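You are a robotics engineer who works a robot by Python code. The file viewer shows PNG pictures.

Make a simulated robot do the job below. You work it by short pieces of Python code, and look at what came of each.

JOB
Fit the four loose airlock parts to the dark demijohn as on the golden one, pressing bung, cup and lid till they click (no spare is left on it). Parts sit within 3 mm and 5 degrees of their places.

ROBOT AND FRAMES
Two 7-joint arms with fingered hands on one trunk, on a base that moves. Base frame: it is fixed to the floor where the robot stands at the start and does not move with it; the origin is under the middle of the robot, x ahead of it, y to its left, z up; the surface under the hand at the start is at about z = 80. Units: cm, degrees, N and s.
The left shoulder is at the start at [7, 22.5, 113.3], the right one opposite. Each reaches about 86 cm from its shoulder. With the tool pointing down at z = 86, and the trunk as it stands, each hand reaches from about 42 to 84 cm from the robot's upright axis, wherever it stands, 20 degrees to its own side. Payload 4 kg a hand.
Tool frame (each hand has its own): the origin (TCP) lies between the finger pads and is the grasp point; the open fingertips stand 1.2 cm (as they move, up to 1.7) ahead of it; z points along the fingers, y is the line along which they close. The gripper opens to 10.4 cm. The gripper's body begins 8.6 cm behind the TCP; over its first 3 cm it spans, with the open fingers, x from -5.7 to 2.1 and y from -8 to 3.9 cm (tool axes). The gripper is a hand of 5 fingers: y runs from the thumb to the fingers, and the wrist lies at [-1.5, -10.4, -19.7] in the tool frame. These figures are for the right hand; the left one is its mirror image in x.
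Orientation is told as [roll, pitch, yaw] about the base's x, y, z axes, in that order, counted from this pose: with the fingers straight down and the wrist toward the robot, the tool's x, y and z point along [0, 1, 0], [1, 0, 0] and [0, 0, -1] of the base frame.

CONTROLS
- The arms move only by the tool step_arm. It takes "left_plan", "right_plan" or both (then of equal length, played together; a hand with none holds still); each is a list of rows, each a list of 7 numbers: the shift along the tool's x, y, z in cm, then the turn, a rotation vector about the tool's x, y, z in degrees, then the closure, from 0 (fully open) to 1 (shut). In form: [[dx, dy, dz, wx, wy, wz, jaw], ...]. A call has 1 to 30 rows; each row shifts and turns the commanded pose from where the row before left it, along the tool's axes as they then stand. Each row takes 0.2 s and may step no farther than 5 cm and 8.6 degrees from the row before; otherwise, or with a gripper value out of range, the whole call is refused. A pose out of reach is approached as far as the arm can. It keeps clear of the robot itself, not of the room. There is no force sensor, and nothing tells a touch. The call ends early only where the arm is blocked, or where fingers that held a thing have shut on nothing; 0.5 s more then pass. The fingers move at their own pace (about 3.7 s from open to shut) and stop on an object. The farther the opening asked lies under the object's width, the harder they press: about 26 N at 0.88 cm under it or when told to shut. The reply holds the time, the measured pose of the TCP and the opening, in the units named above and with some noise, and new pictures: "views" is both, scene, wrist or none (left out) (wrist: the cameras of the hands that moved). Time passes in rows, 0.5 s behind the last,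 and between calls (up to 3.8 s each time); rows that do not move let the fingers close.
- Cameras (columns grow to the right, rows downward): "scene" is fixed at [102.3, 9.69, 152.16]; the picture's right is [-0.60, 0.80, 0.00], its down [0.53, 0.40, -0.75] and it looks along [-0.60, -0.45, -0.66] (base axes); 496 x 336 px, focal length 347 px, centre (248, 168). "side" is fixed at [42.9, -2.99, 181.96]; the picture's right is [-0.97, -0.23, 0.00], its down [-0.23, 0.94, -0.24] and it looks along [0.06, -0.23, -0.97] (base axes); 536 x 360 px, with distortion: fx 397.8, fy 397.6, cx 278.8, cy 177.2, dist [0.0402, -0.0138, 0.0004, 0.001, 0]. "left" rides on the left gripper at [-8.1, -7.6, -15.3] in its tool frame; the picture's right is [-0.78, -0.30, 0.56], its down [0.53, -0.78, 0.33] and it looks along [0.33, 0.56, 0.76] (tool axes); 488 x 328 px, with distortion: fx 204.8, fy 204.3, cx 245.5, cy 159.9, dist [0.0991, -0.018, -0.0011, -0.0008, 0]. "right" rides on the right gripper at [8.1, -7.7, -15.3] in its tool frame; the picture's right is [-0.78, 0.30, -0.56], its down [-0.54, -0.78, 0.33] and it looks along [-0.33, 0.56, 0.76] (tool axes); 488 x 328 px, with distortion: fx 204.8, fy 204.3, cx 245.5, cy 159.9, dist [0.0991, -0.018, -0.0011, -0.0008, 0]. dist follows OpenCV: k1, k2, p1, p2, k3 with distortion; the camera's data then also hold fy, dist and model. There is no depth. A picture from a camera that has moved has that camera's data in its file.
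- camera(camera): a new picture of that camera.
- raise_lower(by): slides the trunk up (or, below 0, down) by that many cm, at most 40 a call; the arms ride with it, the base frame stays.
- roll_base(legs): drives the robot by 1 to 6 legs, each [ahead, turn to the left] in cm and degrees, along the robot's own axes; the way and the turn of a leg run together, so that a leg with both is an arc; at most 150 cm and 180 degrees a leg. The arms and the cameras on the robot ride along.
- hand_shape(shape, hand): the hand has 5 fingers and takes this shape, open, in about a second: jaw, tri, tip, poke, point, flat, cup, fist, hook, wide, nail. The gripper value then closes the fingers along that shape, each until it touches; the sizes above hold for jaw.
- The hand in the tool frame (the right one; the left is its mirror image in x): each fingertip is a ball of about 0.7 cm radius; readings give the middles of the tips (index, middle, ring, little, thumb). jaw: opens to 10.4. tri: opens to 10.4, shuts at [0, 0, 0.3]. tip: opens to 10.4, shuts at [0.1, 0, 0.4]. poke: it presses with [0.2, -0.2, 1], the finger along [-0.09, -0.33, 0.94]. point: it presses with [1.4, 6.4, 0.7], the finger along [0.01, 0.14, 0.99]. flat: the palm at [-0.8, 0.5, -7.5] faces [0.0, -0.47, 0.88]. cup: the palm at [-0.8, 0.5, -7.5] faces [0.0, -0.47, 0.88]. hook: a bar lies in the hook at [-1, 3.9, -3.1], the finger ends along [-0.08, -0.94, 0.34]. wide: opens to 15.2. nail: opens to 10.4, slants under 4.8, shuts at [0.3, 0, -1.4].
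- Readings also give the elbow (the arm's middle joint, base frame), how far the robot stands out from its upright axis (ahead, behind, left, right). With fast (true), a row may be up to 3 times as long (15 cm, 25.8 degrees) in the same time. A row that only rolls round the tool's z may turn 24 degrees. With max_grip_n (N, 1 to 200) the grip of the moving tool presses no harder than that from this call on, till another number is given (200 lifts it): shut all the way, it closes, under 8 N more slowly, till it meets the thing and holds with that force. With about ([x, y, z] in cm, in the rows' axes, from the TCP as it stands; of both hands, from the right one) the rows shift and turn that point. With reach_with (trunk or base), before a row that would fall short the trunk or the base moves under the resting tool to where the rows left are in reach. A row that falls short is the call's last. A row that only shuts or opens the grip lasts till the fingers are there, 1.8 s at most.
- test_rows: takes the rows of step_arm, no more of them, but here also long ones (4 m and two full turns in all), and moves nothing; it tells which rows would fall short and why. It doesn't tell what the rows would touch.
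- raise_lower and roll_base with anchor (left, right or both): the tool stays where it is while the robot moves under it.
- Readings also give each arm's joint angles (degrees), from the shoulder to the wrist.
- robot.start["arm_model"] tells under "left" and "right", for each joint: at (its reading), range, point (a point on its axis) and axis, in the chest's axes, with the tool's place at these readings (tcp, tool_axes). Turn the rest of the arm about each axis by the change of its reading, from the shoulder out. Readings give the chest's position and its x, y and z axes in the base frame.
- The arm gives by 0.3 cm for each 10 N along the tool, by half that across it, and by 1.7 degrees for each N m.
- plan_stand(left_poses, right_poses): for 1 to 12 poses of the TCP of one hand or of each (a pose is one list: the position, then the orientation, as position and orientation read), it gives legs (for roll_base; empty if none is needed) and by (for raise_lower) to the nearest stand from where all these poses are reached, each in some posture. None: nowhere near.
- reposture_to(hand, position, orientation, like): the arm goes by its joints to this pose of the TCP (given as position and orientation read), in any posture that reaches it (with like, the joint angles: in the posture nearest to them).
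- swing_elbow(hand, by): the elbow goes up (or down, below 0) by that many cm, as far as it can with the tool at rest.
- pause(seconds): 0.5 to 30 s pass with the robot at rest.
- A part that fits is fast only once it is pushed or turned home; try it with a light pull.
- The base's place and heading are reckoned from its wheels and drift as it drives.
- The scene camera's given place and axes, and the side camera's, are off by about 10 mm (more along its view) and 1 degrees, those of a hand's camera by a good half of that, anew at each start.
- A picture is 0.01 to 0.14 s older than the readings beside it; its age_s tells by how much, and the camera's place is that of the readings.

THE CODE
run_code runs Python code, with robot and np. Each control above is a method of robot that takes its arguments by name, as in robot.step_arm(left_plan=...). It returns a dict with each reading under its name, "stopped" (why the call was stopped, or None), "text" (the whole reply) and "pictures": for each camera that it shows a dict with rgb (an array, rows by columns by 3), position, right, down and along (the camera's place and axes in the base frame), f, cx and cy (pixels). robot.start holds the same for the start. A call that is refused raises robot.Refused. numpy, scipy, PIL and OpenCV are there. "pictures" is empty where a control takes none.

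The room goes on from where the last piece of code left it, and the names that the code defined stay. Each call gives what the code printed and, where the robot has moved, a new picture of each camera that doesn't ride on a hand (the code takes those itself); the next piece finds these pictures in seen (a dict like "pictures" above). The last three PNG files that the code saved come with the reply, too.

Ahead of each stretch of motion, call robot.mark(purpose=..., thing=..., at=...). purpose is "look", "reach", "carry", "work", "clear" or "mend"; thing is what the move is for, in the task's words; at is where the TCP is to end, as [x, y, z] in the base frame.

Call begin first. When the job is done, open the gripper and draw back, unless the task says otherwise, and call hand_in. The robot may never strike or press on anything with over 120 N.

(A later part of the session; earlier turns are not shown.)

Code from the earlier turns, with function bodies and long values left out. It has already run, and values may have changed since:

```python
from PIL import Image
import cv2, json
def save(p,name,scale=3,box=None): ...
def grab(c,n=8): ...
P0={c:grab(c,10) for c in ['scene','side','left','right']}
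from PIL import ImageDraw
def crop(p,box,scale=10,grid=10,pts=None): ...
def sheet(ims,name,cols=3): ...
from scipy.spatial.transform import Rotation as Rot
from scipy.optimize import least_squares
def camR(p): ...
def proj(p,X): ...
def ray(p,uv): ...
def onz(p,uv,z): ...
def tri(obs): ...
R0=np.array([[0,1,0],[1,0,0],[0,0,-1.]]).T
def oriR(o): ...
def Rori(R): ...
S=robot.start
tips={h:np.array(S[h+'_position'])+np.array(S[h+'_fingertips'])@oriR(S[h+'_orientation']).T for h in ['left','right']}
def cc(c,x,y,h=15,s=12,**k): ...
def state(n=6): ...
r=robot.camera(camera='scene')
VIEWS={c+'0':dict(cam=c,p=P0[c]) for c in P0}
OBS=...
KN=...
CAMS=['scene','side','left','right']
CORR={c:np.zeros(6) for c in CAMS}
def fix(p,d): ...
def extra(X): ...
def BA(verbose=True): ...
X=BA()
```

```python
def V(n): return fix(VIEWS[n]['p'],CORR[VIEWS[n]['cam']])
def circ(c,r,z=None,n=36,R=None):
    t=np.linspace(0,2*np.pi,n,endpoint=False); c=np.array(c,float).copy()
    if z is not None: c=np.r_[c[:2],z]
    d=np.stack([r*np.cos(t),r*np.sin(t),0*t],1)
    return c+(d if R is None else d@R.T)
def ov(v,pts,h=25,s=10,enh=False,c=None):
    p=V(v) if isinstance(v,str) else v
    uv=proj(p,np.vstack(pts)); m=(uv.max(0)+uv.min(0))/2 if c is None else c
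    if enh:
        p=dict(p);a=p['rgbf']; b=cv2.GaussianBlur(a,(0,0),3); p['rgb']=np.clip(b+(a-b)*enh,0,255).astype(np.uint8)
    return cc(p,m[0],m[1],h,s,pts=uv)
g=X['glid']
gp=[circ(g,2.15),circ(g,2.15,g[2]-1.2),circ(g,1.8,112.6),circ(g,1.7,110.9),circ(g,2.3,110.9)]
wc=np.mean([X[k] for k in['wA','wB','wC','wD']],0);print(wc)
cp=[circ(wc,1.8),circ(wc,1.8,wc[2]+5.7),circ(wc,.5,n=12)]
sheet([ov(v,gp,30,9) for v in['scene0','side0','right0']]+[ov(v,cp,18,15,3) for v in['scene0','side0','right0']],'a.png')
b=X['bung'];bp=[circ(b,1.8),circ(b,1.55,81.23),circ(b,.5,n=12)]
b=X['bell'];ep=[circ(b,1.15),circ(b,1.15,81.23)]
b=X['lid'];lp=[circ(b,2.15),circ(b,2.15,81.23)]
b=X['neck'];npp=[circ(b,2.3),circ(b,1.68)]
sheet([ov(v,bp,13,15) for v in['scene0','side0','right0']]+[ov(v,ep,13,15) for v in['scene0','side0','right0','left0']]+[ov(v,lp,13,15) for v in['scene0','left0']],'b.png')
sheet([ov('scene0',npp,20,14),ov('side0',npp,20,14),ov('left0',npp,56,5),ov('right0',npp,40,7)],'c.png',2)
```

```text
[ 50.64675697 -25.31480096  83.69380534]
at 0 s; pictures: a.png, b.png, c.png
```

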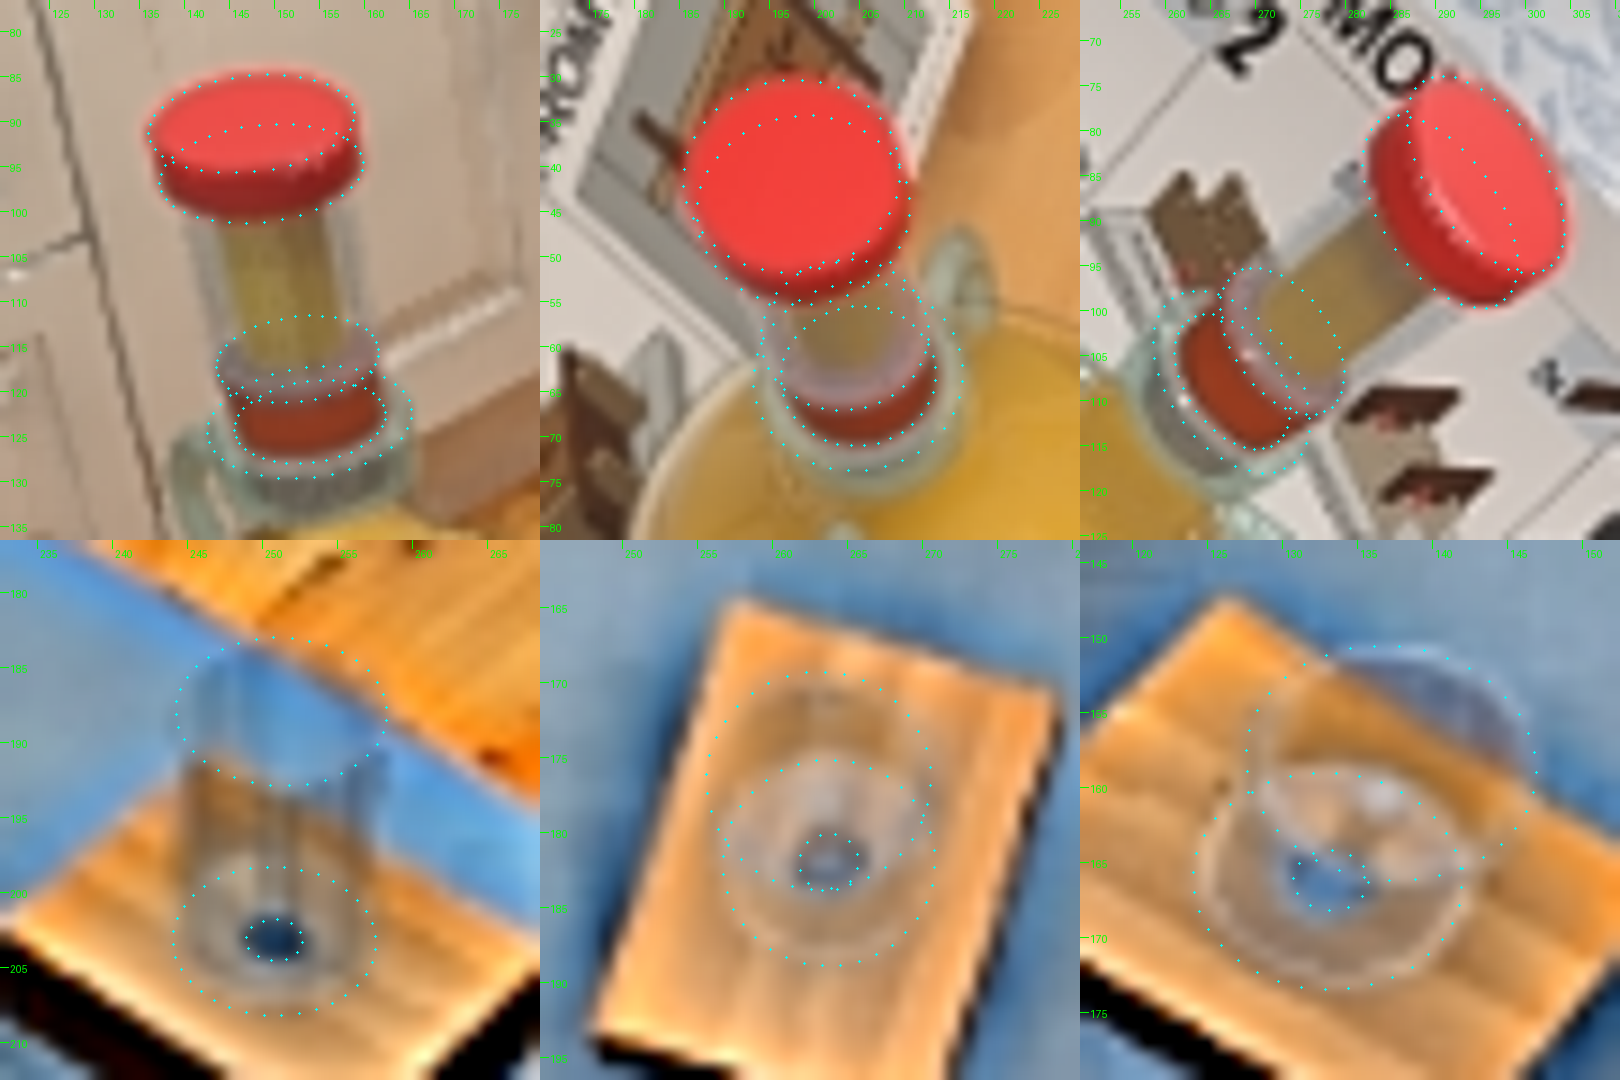

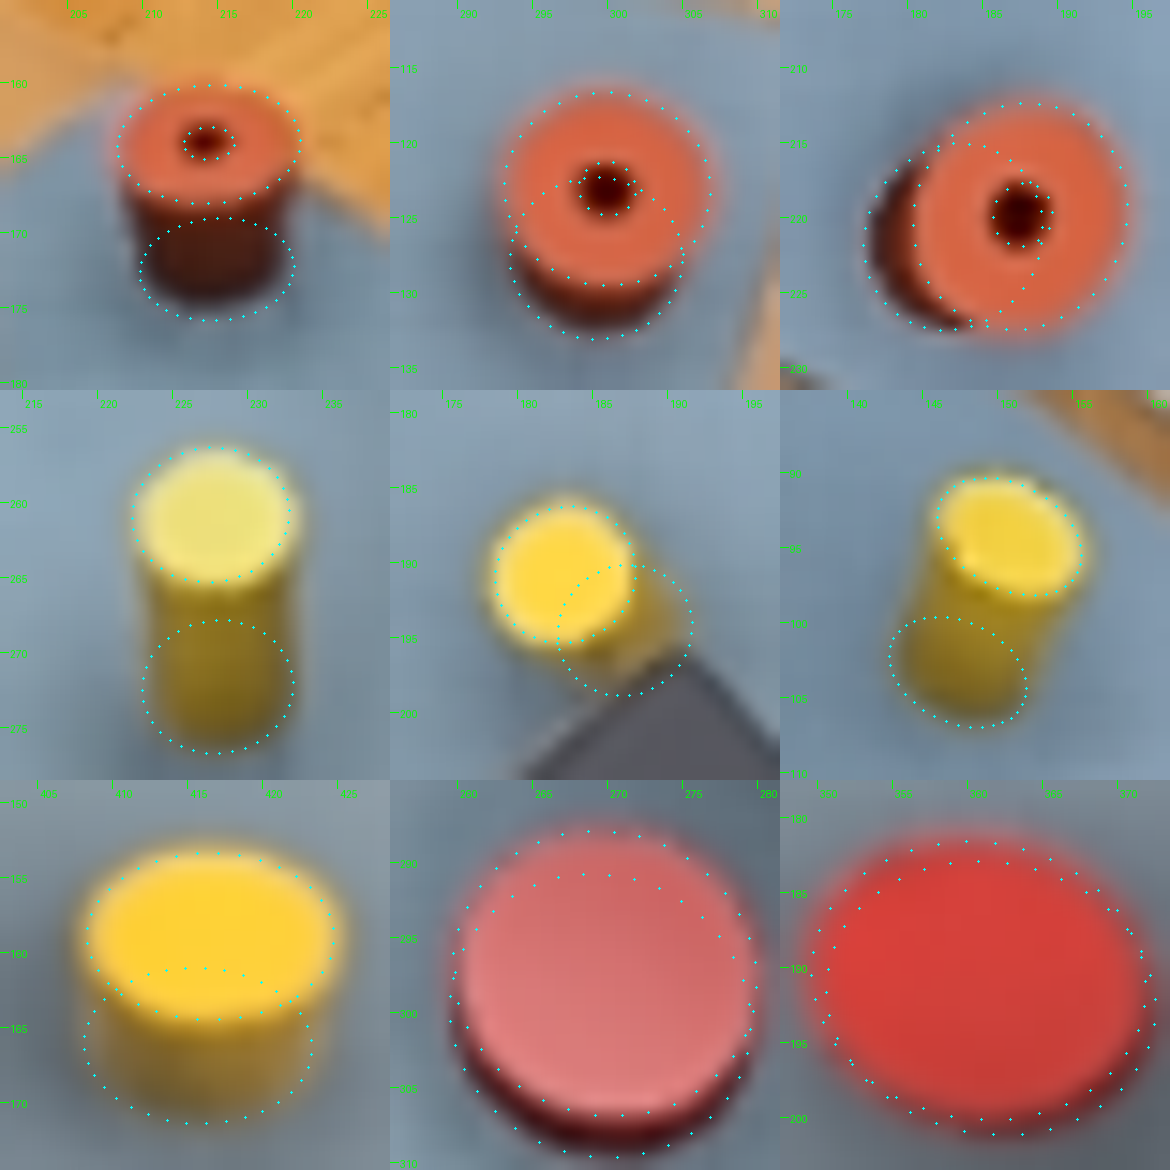

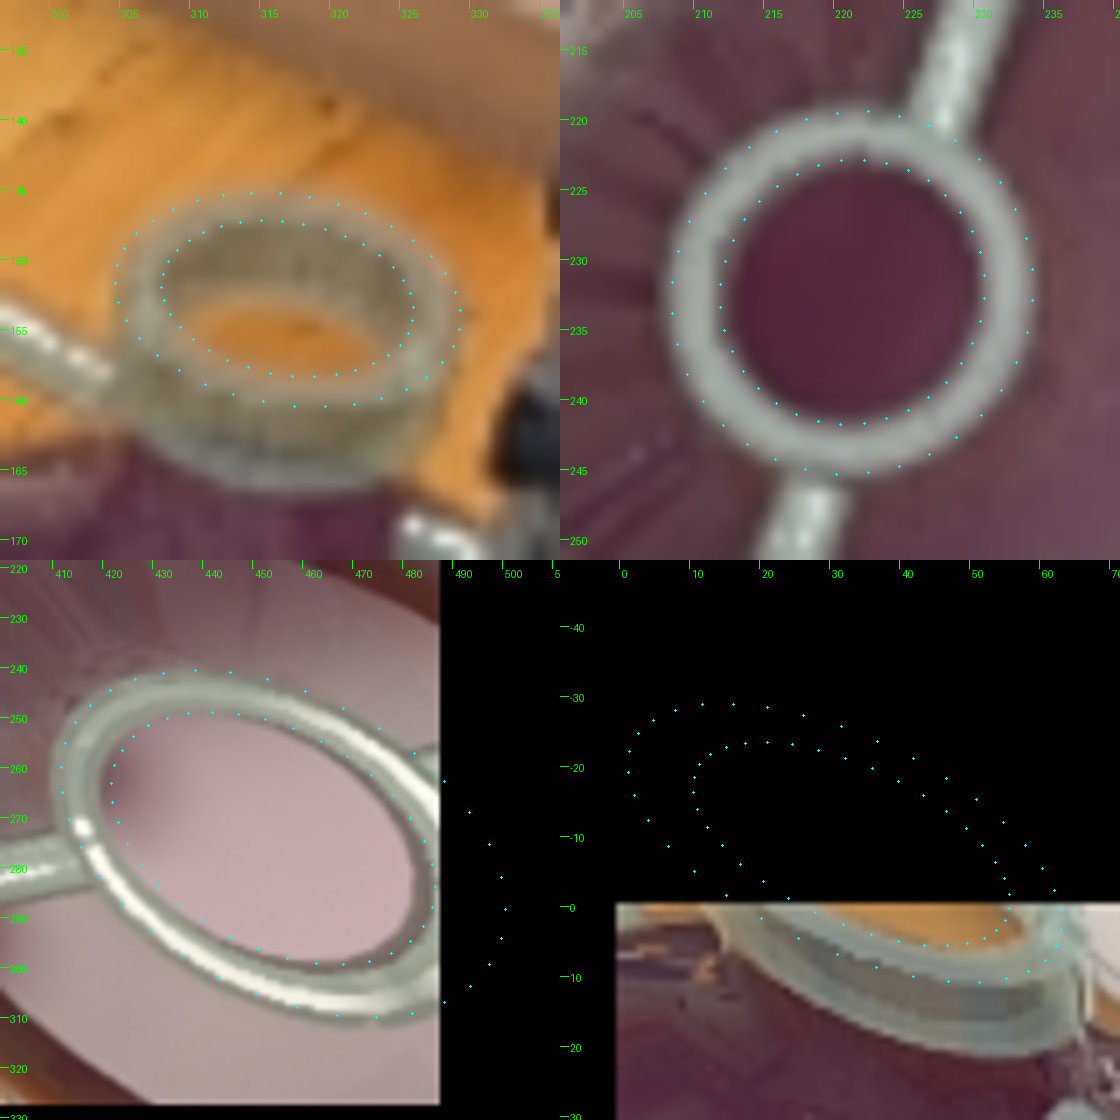

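```python
for i in range(4):
    p=robot.camera(camera='right')['pictures']['right'];print(p['position'],p['along'],p['age_s'])
print(S['pictures'].keys())
prof=[(81.3,8.0),(84,8.5),(90,8.5),(98,8.5),(101,8.0),(104,6.2),(106,4.2),(108,2.4),(110.9,2.3)]
def dj(c): return [circ(c,r,z,60) for z,r in prof]
sheet([ov('scene0',dj(X['neck']),75,4),ov('scene0',dj(X['glid']),75,4),ov('side0',dj(X['glid']),75,4),ov('right0',dj(X['glid']),75,4)],'a.png',2)
# sheets
print(tri([(V('scene0'),(93.5,269)),(V('side0'),(57,115))]),tri([(V('scene0'),(79,254)),(V('side0'),(65,97))]))
AM=S['arm_model']
def fk(h,q,chest=np.array([0,0,113.3])):
    m=AM[h];T=np.eye(4);pts=[]
    for a,p0,ax,qq in zip(m['at'],m['point'],m['axis'],q):
        pts.append(T[:3,:3]@p0+T[:3,3])
        R=Rot.from_rotvec(np.radians(qq-a)*np.array(ax)/np.linalg.norm(ax)).as_matrix()
        M=np.eye(4);M[:3,:3]=R;M[:3,3]=np.array(p0)-R@p0;T=T@M
    return T[:3,:3]@m['tcp']+T[:3,3]+chest,T[:3,:3]@np.array(m['tool_axes']).T,np.array(pts)+chest
CMD={h:[np.array(S[h+'_position'],float),oriR([0,0,0]),0.] for h in['left','right']}
def torows(h,poses,start=None):
    p,R,_=start or CMD[h];rows=[]
    for p2,R2,j in poses:
        rows.append([*map(float,R.T@(np.array(p2)-p)),*map(float,Rot.from_matrix(R.T@R2).as_rotvec(degrees=True)),float(j)]);p,R=np.array(p2,float),R2
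    return rows
def Y(y): return oriR([0,0,y])
seq=[((45,-42.7,92),Y(25),.4),((45,-42.7,84),Y(25),.4),((46,-35,116),Y(50),.4),((53.6,-8.5,117),Y(85),.4),((53.6,-8.5,112),Y(85),.4),((53.6,-8.5,117),Y(85),.4),((50.6,-25.3,115),Y(60),.4),((50.6,-25.3,87),Y(60),.4),((50.6,-25.3,120),Y(60),.4),((53.6,-8.5,122),Y(85),.4),((69.3,-18.2,120),Y(55),.4),((69.3,-18.2,85),Y(55),.4),((69.3,-18.2,120),Y(55),.4),((53.6,-8.5,125),Y(85),.4)]
r=robot.test_rows(right_plan=torows('right',seq));print(r)
print(robot.plan_stand(left_poses=[[69.3,-6.8,82,0,0,-95],[53.6,-8.5,122,0,0,-70]]))
```

```text
[ 31.9  -28.31 137.59] [ 0.5563 -0.3339 -0.761 ] 0.078
[ 31.9  -28.31 137.59] [ 0.5563 -0.3339 -0.761 ] 0.078
[ 31.9  -28.31 137.59] [ 0.5563 -0.3339 -0.761 ] 0.078
[ 31.9  -28.31 137.59] [ 0.5563 -0.3339 -0.761 ] 0.078
dict_keys(['scene', 'right', 'left', 'side'])
(array([ 92.72119018, -24.29690245, 106.14709539]), [array([-0.6, -0.2]), array([0.2, 0.4])]) (array([ 92.47631421, -28.34641008, 106.18763971]), [array([-0.9, -0.3]), array([0.3, 0.6])])
{'stopped': None, 'text': 'every row is in reach\nright fingertips at the last pose, as now bent (base frame): [[53.4, -2.6, 124.7], [55.1, -2.6, 124.6], [56.8, -2.8, 125.0], [58.3, -3.1, 126.9], [53.0, -14.3, 124.8]]', 'every row is in reach': '', 'right fingertips at the last pose, as now bent (base frame)': [[53.4, -2.6, 124.7], [55.1, -2.6, 124.6], [56.8, -2.8, 125.0], [58.3, -3.1, 126.9], [53.0, -14.3, 124.8]], 'pictures': {}}
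{'stopped': None, 'text': 'legs: [[0.0, -26.6], [16.77, 0.0], [0.0, 26.6]]\nby: -10.0', 'legs': [[0.0, -26.6], [16.77, 0.0], [0.0, 26.6]], 'by': -10.0, 'pictures': {}}
at 0 s; pictures: scene, side, a.png
```

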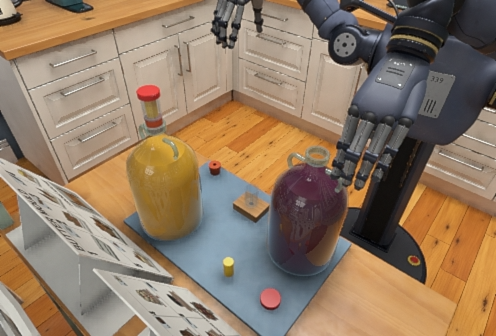

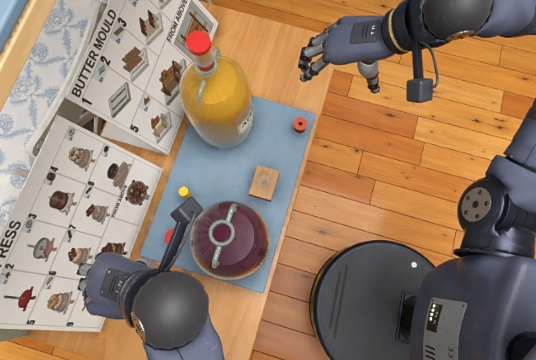

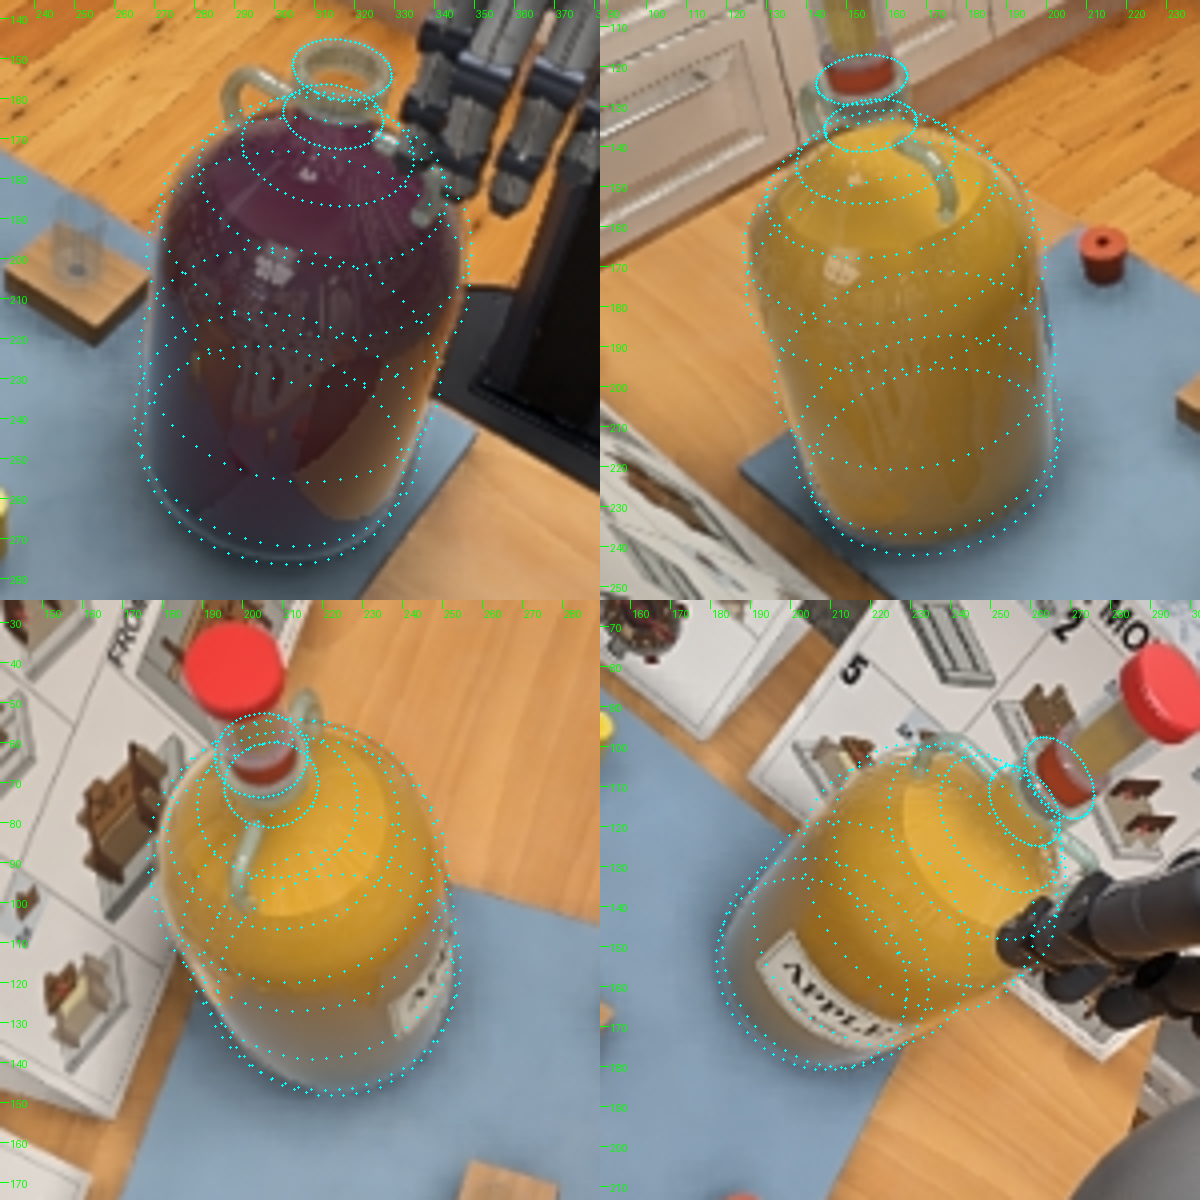

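```python
def ik(h,p,R,q0,chest=np.array([0,0,113.3]),w=.01):
    rg=np.array(AM[h]['range']);q0=np.clip(q0,rg[:,0]+1.01,rg[:,1]-1.01)
    def f(q):
        a,B,_=fk(h,q,chest);return np.r_[a-p,Rot.from_matrix(B@R.T).as_rotvec(degrees=True)*.5,(q-q0)*w]
    s=least_squares(f,q0,bounds=(rg[:,0]+1,rg[:,1]-1));return s.x,np.linalg.norm(s.fun[:6])
def track(h,seq,q,p,R,chest=np.array([0,0,113.3])):
    for p2,R2,_ in seq:
        rv=Rot.from_matrix(R2@R.T).as_rotvec()
        for t in np.linspace(0,1,9)[1:]:
            q,e=ik(h,p+(np.array(p2)-p)*t,Rot.from_rotvec(rv*t).as_matrix()@R,q,chest)
        p,R=np.array(p2,float),R2;pts=fk(h,q,chest)[2]
        print(p,Rori(R).round(),'e%.2f'%e,q.round(),'elb',pts[3].round(),'wr',pts[5].round())
    return q
np.set_printoptions(suppress=True,linewidth=200)
track('right',seq,np.array(S['right_joint angles']),*CMD['right'][:2])
for ch in [(0,0,113.3),(8,0,113.3),(10,0,110)]:
    print(ch);track('left',[((55,22,122),Y(-40),0),((69.3,-3,122),Y(-95),0),((69.3,-6.8,82),Y(-95),0),((69.3,-6.8,122),Y(-95),0),((53.6,-8.5,120),Y(-85),0)],np.array(S['left_joint angles']),*CMD['left'][:2],np.array(ch))
for y in(-80,-95,-110):
    print(robot.test_rows(left_plan=torows('left',[((55,22,122),Y(-40),0),((62,-3,110),Y(y),0),((62,-6.8,82),Y(y),0),((65,-6.8,82),Y(y),0),((69.3,-6.8,82),Y(y),0)]))['text'])
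```

```text
[ 45.  -42.7  92. ] [ 0.  0. 25.] e0.01 [ 28.  99. -37. 112. 102. -42. -12.] elb [  6. -55. 118.] wr [ 36. -48. 112.]
[ 45.  -42.7  84. ] [ 0.  0. 25.] e0.00 [ 22.  94. -43. 109.  94. -33. -12.] elb [  8. -55. 115.] wr [ 36. -48. 104.]
[ 46. -35. 116.] [ 0.  0. 50.] e0.01 [  77.   64.  -27.   96.  102. -106.  -13.] elb [ 23. -52. 112.] wr [ 40. -44. 136.]
[ 53.6  -8.5 117. ] [ 0.  0. 85.] e0.00 [  90.   22.  -42.   76.   97. -104.  -26.] elb [ 38. -34. 115.] wr [ 54. -19. 137.]
[ 53.6  -8.5 112. ] [ 0.  0. 85.] e0.00 [  83.   25.  -43.   82.   96. -101.  -26.] elb [ 37. -35. 111.] wr [ 54. -19. 132.]
[ 53.6  -8.5 117. ] [ 0.  0. 85.] e0.00 [  90.   22.  -42.   76.   97. -104.  -26.] elb [ 38. -34. 115.] wr [ 54. -19. 137.]
[ 50.6 -25.3 115. ] [ 0.  0. 60.] e0.00 [  81.   49.  -34.   93.   97. -104.  -14.] elb [ 30. -46. 111.] wr [ 47. -35. 135.]
[ 50.6 -25.3  87. ] [ 0.  0. 60.] e0.00 [ 41.  58. -37. 105.  86. -70. -28.] elb [ 20. -50. 100.] wr [ 47. -35. 107.]
[ 50.6 -25.3 120. ] [ 0.  0. 60.] e0.00 [  89.   45.  -35.   87.   98. -109.  -13.] elb [ 31. -45. 115.] wr [ 47. -35. 140.]
[ 53.6  -8.5 122. ] [ 0.  0. 85.] e0.00 [  97.   19.  -42.   68.   98. -108.  -26.] elb [ 38. -32. 119.] wr [ 54. -19. 142.]
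[ 69.3 -18.2 120. ] [ 0.  0. 55.] e0.03 [108.  13. -50.  23.  82. -95. -40.] elb [ 38. -29. 124.] wr [ 65. -28. 140.]
[ 69.3 -18.2  85. ] [ 0.  0. 55.] e0.00 [ 65.  27. -51.  56.  79. -68. -39.] elb [ 35. -36. 102.] wr [ 65. -28. 105.]
[ 69.3 -18.2 120. ] [ 0.  0. 55.] e0.04 [107.  13. -50.  23.  82. -95. -40.] elb [ 38. -29. 124.] wr [ 65. -28. 140.]
[ 53.6  -8.5 125. ] [ 0.  0. 85.] e0.00 [ 102.   17.  -42.   62.   99. -110.  -27.] elb [ 38. -31. 121.] wr [ 54. -19. 145.]
(0, 0, 113.3)
[ 55.  22. 122.] [  0.   0. -40.] e1.75 [ 100.   43.  -51.   87.  -90.   99. -171.] elb [ 31.  44. 119.] wr [ 47.  29. 141.]
[ 69.3  -3.  122. ] [  0.   0. -95.] e23.51 [ 108.   19.  -76.   83.  -90.   65. -171.] elb [ 37.  31. 124.] wr [ 49.   5. 135.]
[69.3 -6.8 82. ] [  0.   0. -95.] e6.95 [  90.   -5. -146.   30. -163.  -54. -100.] elb [ 40.  18. 112.] wr [ 67.   8. 100.]
[ 69.3  -6.8 122. ] [  0.   0. -95.] e8.09 [ 118.  -10. -146.   13. -163.  -87.  -71.] elb [ 36.  16. 127.] wr [ 64.   8. 138.]
[ 53.6  -8.5 120. ] [  0.   0. -85.] e0.29 [ 144.   -6. -146.   59. -163.  -67.  -60.] elb [ 27.  18. 139.] wr [ 54.   2. 140.]
(8, 0, 113.3)
[ 55.  22. 122.] [  0.   0. -40.] e0.00 [ 109.   54.  -60.  100.  -77.   95. -166.] elb [ 34.  48. 121.] wr [ 48.  30. 142.]
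[ 69.3  -3.  122. ] [  0.   0. -95.] e19.12 [  99.   15.  -55.   87.  -90.   86. -171.] elb [ 47.  30. 119.] wr [ 54.   6. 138.]
[69.3 -6.8 82. ] [  0.   0. -95.] e4.25 [ 100.   -2. -146.   56. -163.  -41. -100.] elb [ 48.  20. 117.] wr [ 69.   6. 100.]
[ 69.3  -6.8 122. ] [  0.   0. -95.] e3.16 [ 125.  -10. -146.   21. -163.  -90.  -68.] elb [ 42.  16. 130.] wr [ 70.   5. 140.]
[ 53.6  -8.5 120. ] [  0.   0. -85.] e0.00 [ 157.   -2. -144.   80. -160.  -58.  -60.] elb [ 29.  20. 143.] wr [ 54.   2. 140.]
(10, 0, 110)
[ 55.  22. 122.] [  0.   0. -40.] e0.00 [ 112.   52.  -57.   98.  -75.  100. -165.] elb [ 36.  48. 119.] wr [ 48.  30. 142.]
[ 69.3  -3.  122. ] [  0.   0. -95.] e18.26 [  98.   11.  -45.   84.  -90.   95. -171.] elb [ 49.  27. 116.] wr [ 55.   7. 139.]
[69.3 -6.8 82. ] [  0.   0. -95.] e3.57 [ 106.   -1. -146.   64. -163.  -40.  -97.] elb [ 49.  21. 118.] wr [ 70.   5. 101.]
[ 69.3  -6.8 122. ] [  0.   0. -95.] e2.46 [ 127.  -11. -146.   18. -163.  -94.  -64.] elb [ 44.  15. 128.] wr [ 70.   5. 141.]
[ 53.6  -8.5 120. ] [  0.   0. -85.] e0.00 [ 161.   -2. -144.   79. -159.  -62.  -58.] elb [ 29.  20. 141.] wr [ 54.   2. 140.]
left hand would fall short: row 1, 2, 3, 4, 5 (row 1: joint 7 at its end (1 is at the shoulder); short by 1.3 cm and 2.0 degrees; no clear posture reaches the last pose from here; it does with the base 10.0 cm ahead and 0.0 to the left; it does with the tool turned by [5.0, -30.0, 0.0] degrees about the base axes; with reach_with the robot looks for a place from which the rows are in reach)
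left fingertips at the last pose, as now bent (base frame): [[69.6, -12.7, 81.7], [71.3, -12.5, 81.6], [73.0, -12.3, 82.0], [74.4, -11.7, 83.9], [68.1, -1.0, 81.8]]
left hand would fall short: row 1, 2, 3, 4, 5 (row 1: joint 7 at its end (1 is at the shoulder); short by 1.3 cm and 2.0 degrees; no clear posture reaches the last pose from here; it does with the base 10.0 cm ahead and 0.0 to the left; it does with the tool turned by [-3.0, -30.0, 0.0] degrees about the base axes; with reach_with the robot looks for a place from which the rows are in reach)
left fingertips at the last pose, as now bent (base frame): [[68.1, -12.6, 81.7], [69.8, -12.8, 81.6], [71.4, -13.1, 82.0], [73.0, -12.9, 83.9], [69.7, -1.0, 81.8]]
left hand would fall short: row 1, 2, 3, 4, 5 (row 1: joint 7 at its end (1 is at the shoulder); short by 1.3 cm and 2.0 degrees; no clear posture reaches the last pose from here; it does with the base 20.0 cm ahead and 0.0 to the left; with reach_with the robot looks for a place from which the rows are in reach)
left fingertips at the last pose, as now bent (base frame): [[66.6, -12.1, 81.7], [68.2, -12.8, 81.6], [69.8, -13.5, 82.0], [71.3, -13.7, 83.9], [71.2, -1.3, 81.8]]
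at 0 s; pictures: scene, side
```

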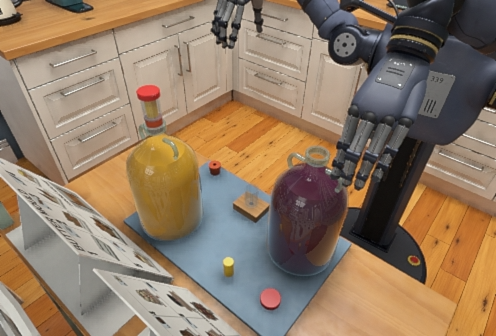

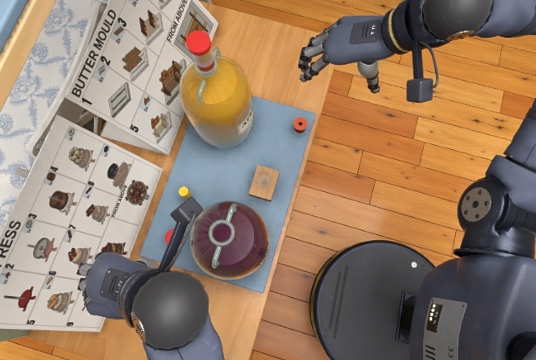

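```python
from scipy.ndimage import gaussian_filter1d
LAST=[S]
def plan(h,wps,v=3.6,w=7.0,n=None,blend=3.0):
    # wps: (pos,R,closure); corners are rounded, speed eased in and out
    p,R,j=CMD[h];rv=np.zeros(3)
    K=[np.r_[p,Rori(R),j]]+[np.r_[a,Rori(B),c] for a,B,c in wps];K=np.array(K,float)
    d=np.maximum(np.maximum(np.linalg.norm(np.diff(K[:,:3],axis=0),axis=1),np.linalg.norm(np.diff(K[:,3:6],axis=0),axis=1)*v/w),1e-3)
    s=np.r_[0,np.cumsum(d)];L=s[-1];u=np.linspace(0,L,401)
    D=np.stack([np.interp(u,s,K[:,i]) for i in range(7)],1)
    if len(wps)>1 and blend:
        E=np.vstack([2*D[0]-D[:0:-1],D,2*D[-1]-D[-2::-1]]);D=gaussian_filter1d(E,min(blend/(L/400),95),axis=0)[400:801]
    if n is None: n=int(np.ceil(L/v))+(2 if L>2*v else 1 if L>.5*v else 0)
    wt=np.minimum(1,np.minimum(np.arange(1,n+1),np.arange(n,0,-1))/3.);t=np.cumsum(wt)/wt.sum()*L
    Q=np.stack([np.interp(t,u,D[:,i]) for i in range(7)],1);Q[-1]=K[-1]
    return [(q[:3],oriR(q[3:6]),float(np.clip(q[6],0,1))) for q in Q]
def rep(r,h='right'):
    print('t',r['time'],'stop',r['stopped'],h,r[h+'_position'],r[h+'_orientation'],'w',r[h+'_width'],'err',(np.array(r[h+'_position'])-CMD[h][0]).round(2),'q',r[h+'_joint angles'],'elb',r[h+'_elbow'])
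def run(pl,**k):
    n=len(next(iter(pl.values())));assert n<=30,n
    r=robot.step_arm(**{h+'_plan':torows(h,pl[h]) for h in pl},**k)
    for h in pl: CMD[h]=[np.array(pl[h][-1][0],float),pl[h][-1][1],pl[h][-1][2]];rep(r,h)
    LAST.append(r)
    if r['stopped']: print(r['text'])
    return r
def go(wps,v=3.6,n=None,blend=3.,**k): return run({'right':plan('right',wps,v=v,n=n,blend=blend)},**k)
def pose(r=None,h='right'):
    r=r or LAST[-1];return np.array(r[h+'_position'],float),oriR(r[h+'_orientation'])
def wtips(r=None,h='right'):
    r=r or LAST[-1];p,R=pose(r,h);return p+np.array(r[h+'_fingertips'])@R.T
def snap(tag,cams=('scene','side','right'),n=6):
    for c in cams: VIEWS[c+tag]=dict(cam=c,p=grab(c,n),r=LAST[-1])
robot.mark(purpose='reach',thing='bung',at=[45.0,-42.7,88.5])
r=robot.hand_shape(shape='tri',hand='right');LAST.append(r);rep(r);print(r['right_fingertips'])
r=run({'right':plan('right',[((45,-42.7,98),Y(25),.38),((45,-42.7,88.5),Y(25),.42)],n=13),'left':plan('left',[((45,24,121.1),Y(10),0)],n=13)})
print(r['text'])
snap('1')
b=X['bung'];bp=[circ(b,1.85),circ(b,1.5,81.3),circ(b,.5,n=12)]
save(V('right1'),'a.png',2)
sheet([ov('right1',bp,30,9),ov('right1',[wtips()],67,4),ov('scene1',[wtips()],30,9),ov('side1',[wtips()],30,9)],'b.png',2)
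```

```text
t 0.9 stop None right [39.44, -36.26, 122.39] [0.0, 0.1, 0.1] w 10.21 err [0. 0. 0.] q [20.7, 124.0, 13.6, 111.8, 119.1, -73.8, 26.6] elb [2.26, -49.4, 131.36]
[[0.79, 5.84, 0.27], [-0.9, 5.93, 0.33], [-2.5, -0.73, -5.28], [-3.81, -0.82, -5.51], [0.02, -5.92, 0.23]]
t 4.0 stop None right [44.86, -42.6, 88.49] [0.0, 0.0, 25.2] w 6.06 err [-0.14  0.1  -0.01] q [28.3, 97.2, -42.6, 111.6, 98.7, -38.1, -12.5] elb [6.91, -55.51, 116.27]
t 4.0 stop None left [44.79, 23.94, 121.2] [-0.2, 0.0, 10.0] w 10.36 err [-0.21 -0.06  0.1 ] q [127.0, 55.2, -79.4, 112.5, -88.8, 104.9, -114.9] elb [23.16, 48.51, 125.95]
time: 4.0
left_position: [44.79, 23.94, 121.2]
left_orientation: [-0.2, 0.0, 10.0]
left_width: 10.36
left_shape: jaw
left_fingertips: [[-0.56, 5.74, 0.35], [1.06, 5.97, 0.53], [2.81, 5.92, 0.01], [4.32, 5.64, -1.94], [0.01, -5.93, 0.27]]
left_joint angles: [127.0, 55.2, -79.4, 112.5, -88.8, 104.9, -114.9]
left_elbow: [23.16, 48.51, 125.95]
right_position: [44.86, -42.6, 88.49]
right_orientation: [0.0, 0.0, 25.2]
right_width: 6.06
right_shape: tri
right_fingertips: [[0.84, 3.69, 0.4], [-0.8, 3.67, 0.37], [-2.54, -0.72, -5.49], [-3.56, -0.84, -6.21], [-0.01, -3.84, 0.3]]
right_joint angles: [28.3, 97.2, -42.6, 111.6, 98.7, -38.1, -12.5]
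right_elbow: [6.91, -55.51, 116.27]
left joints allow a turn about the tool's z of: [50.0, -100.0]
right joints allow a turn about the tool's z of: [160.0, -170.0]
trunk travel left (down, up): [-62.8, 31.2]
robot x, y, heading: [0.07, 0.1, 0.1]
stands out: [52.2, 27.0, 55.6, 61.8]
chest position: [-0.01, -0.07, 113.2]
chest axes: [[1.0, 0.0, 0.0001], [0.0, 1.0, 0.0], [-0.0001, 0.0, 1.0]]
at 5 s; pictures: scene, side, a.png, b.png
```

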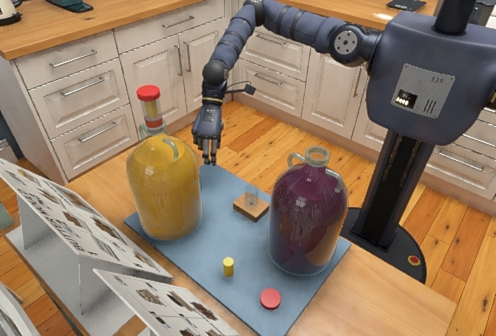

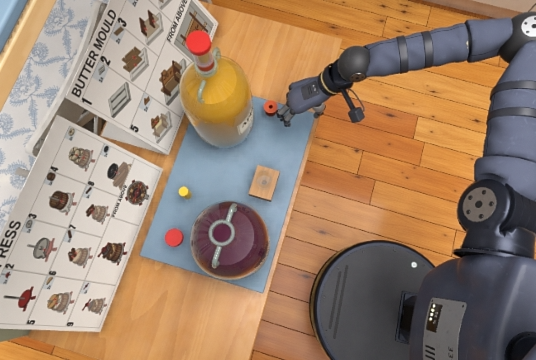

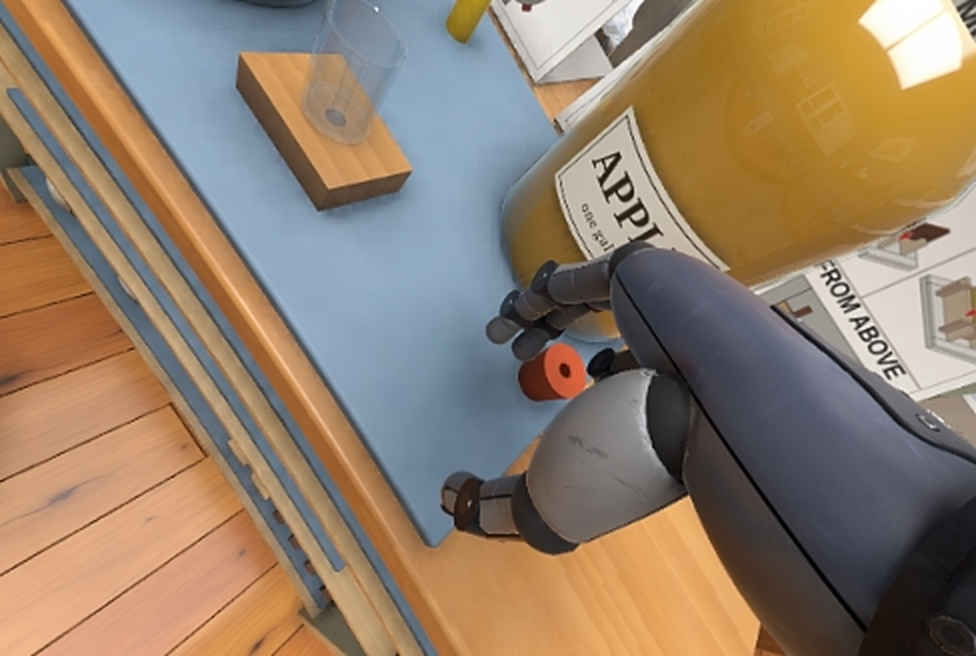

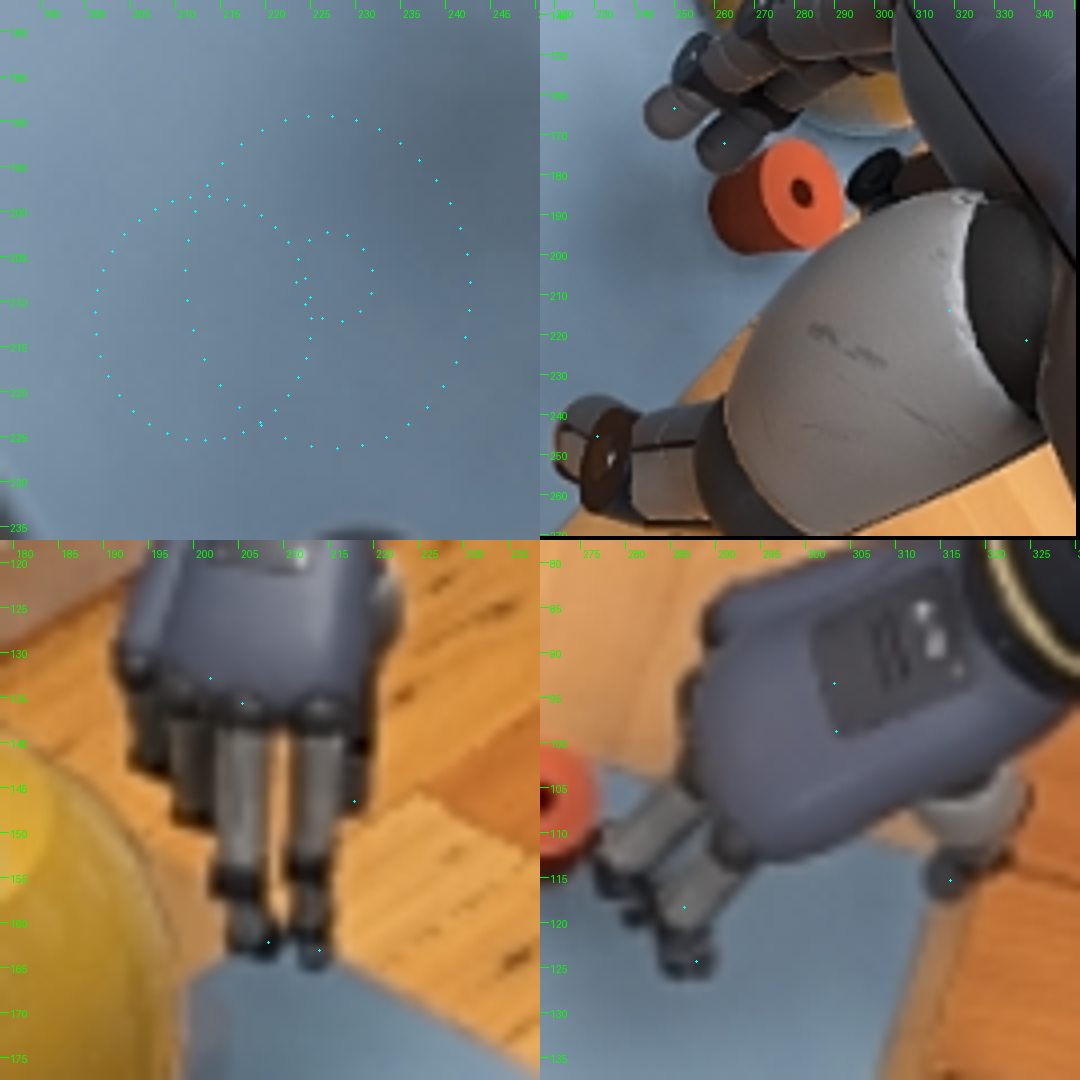

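```python
p=V('right1')
sheet([cc(p,281,184,18,11),cc(V('side1'),271,107,18,11),cc(p,120,28,18,11,pts=proj(p,X['wC'])),cc(p,164,95,18,11,pts=proj(p,X['wD'])),cc(p,205,86,18,11,pts=proj(p,X['wA'])),cc(p,216,272,18,11,pts=proj(p,X['mD'])),
 ov('side1',lp,18,11),ov('side1',ep,18,11),ov('side1',npp,18,11)],'a.png')
ov('right1',cp,45,10,2).save('b.png')
print(tri([(p,(281.5,184.3)),(V('side1'),(270.5,106))]))
```

```text
(array([ 53.69762326, -45.69221965,  84.16313079]), [array([0.9, 0.7]), array([-0.1,  0.5])])
at 5 s; pictures: a.png, b.png
```

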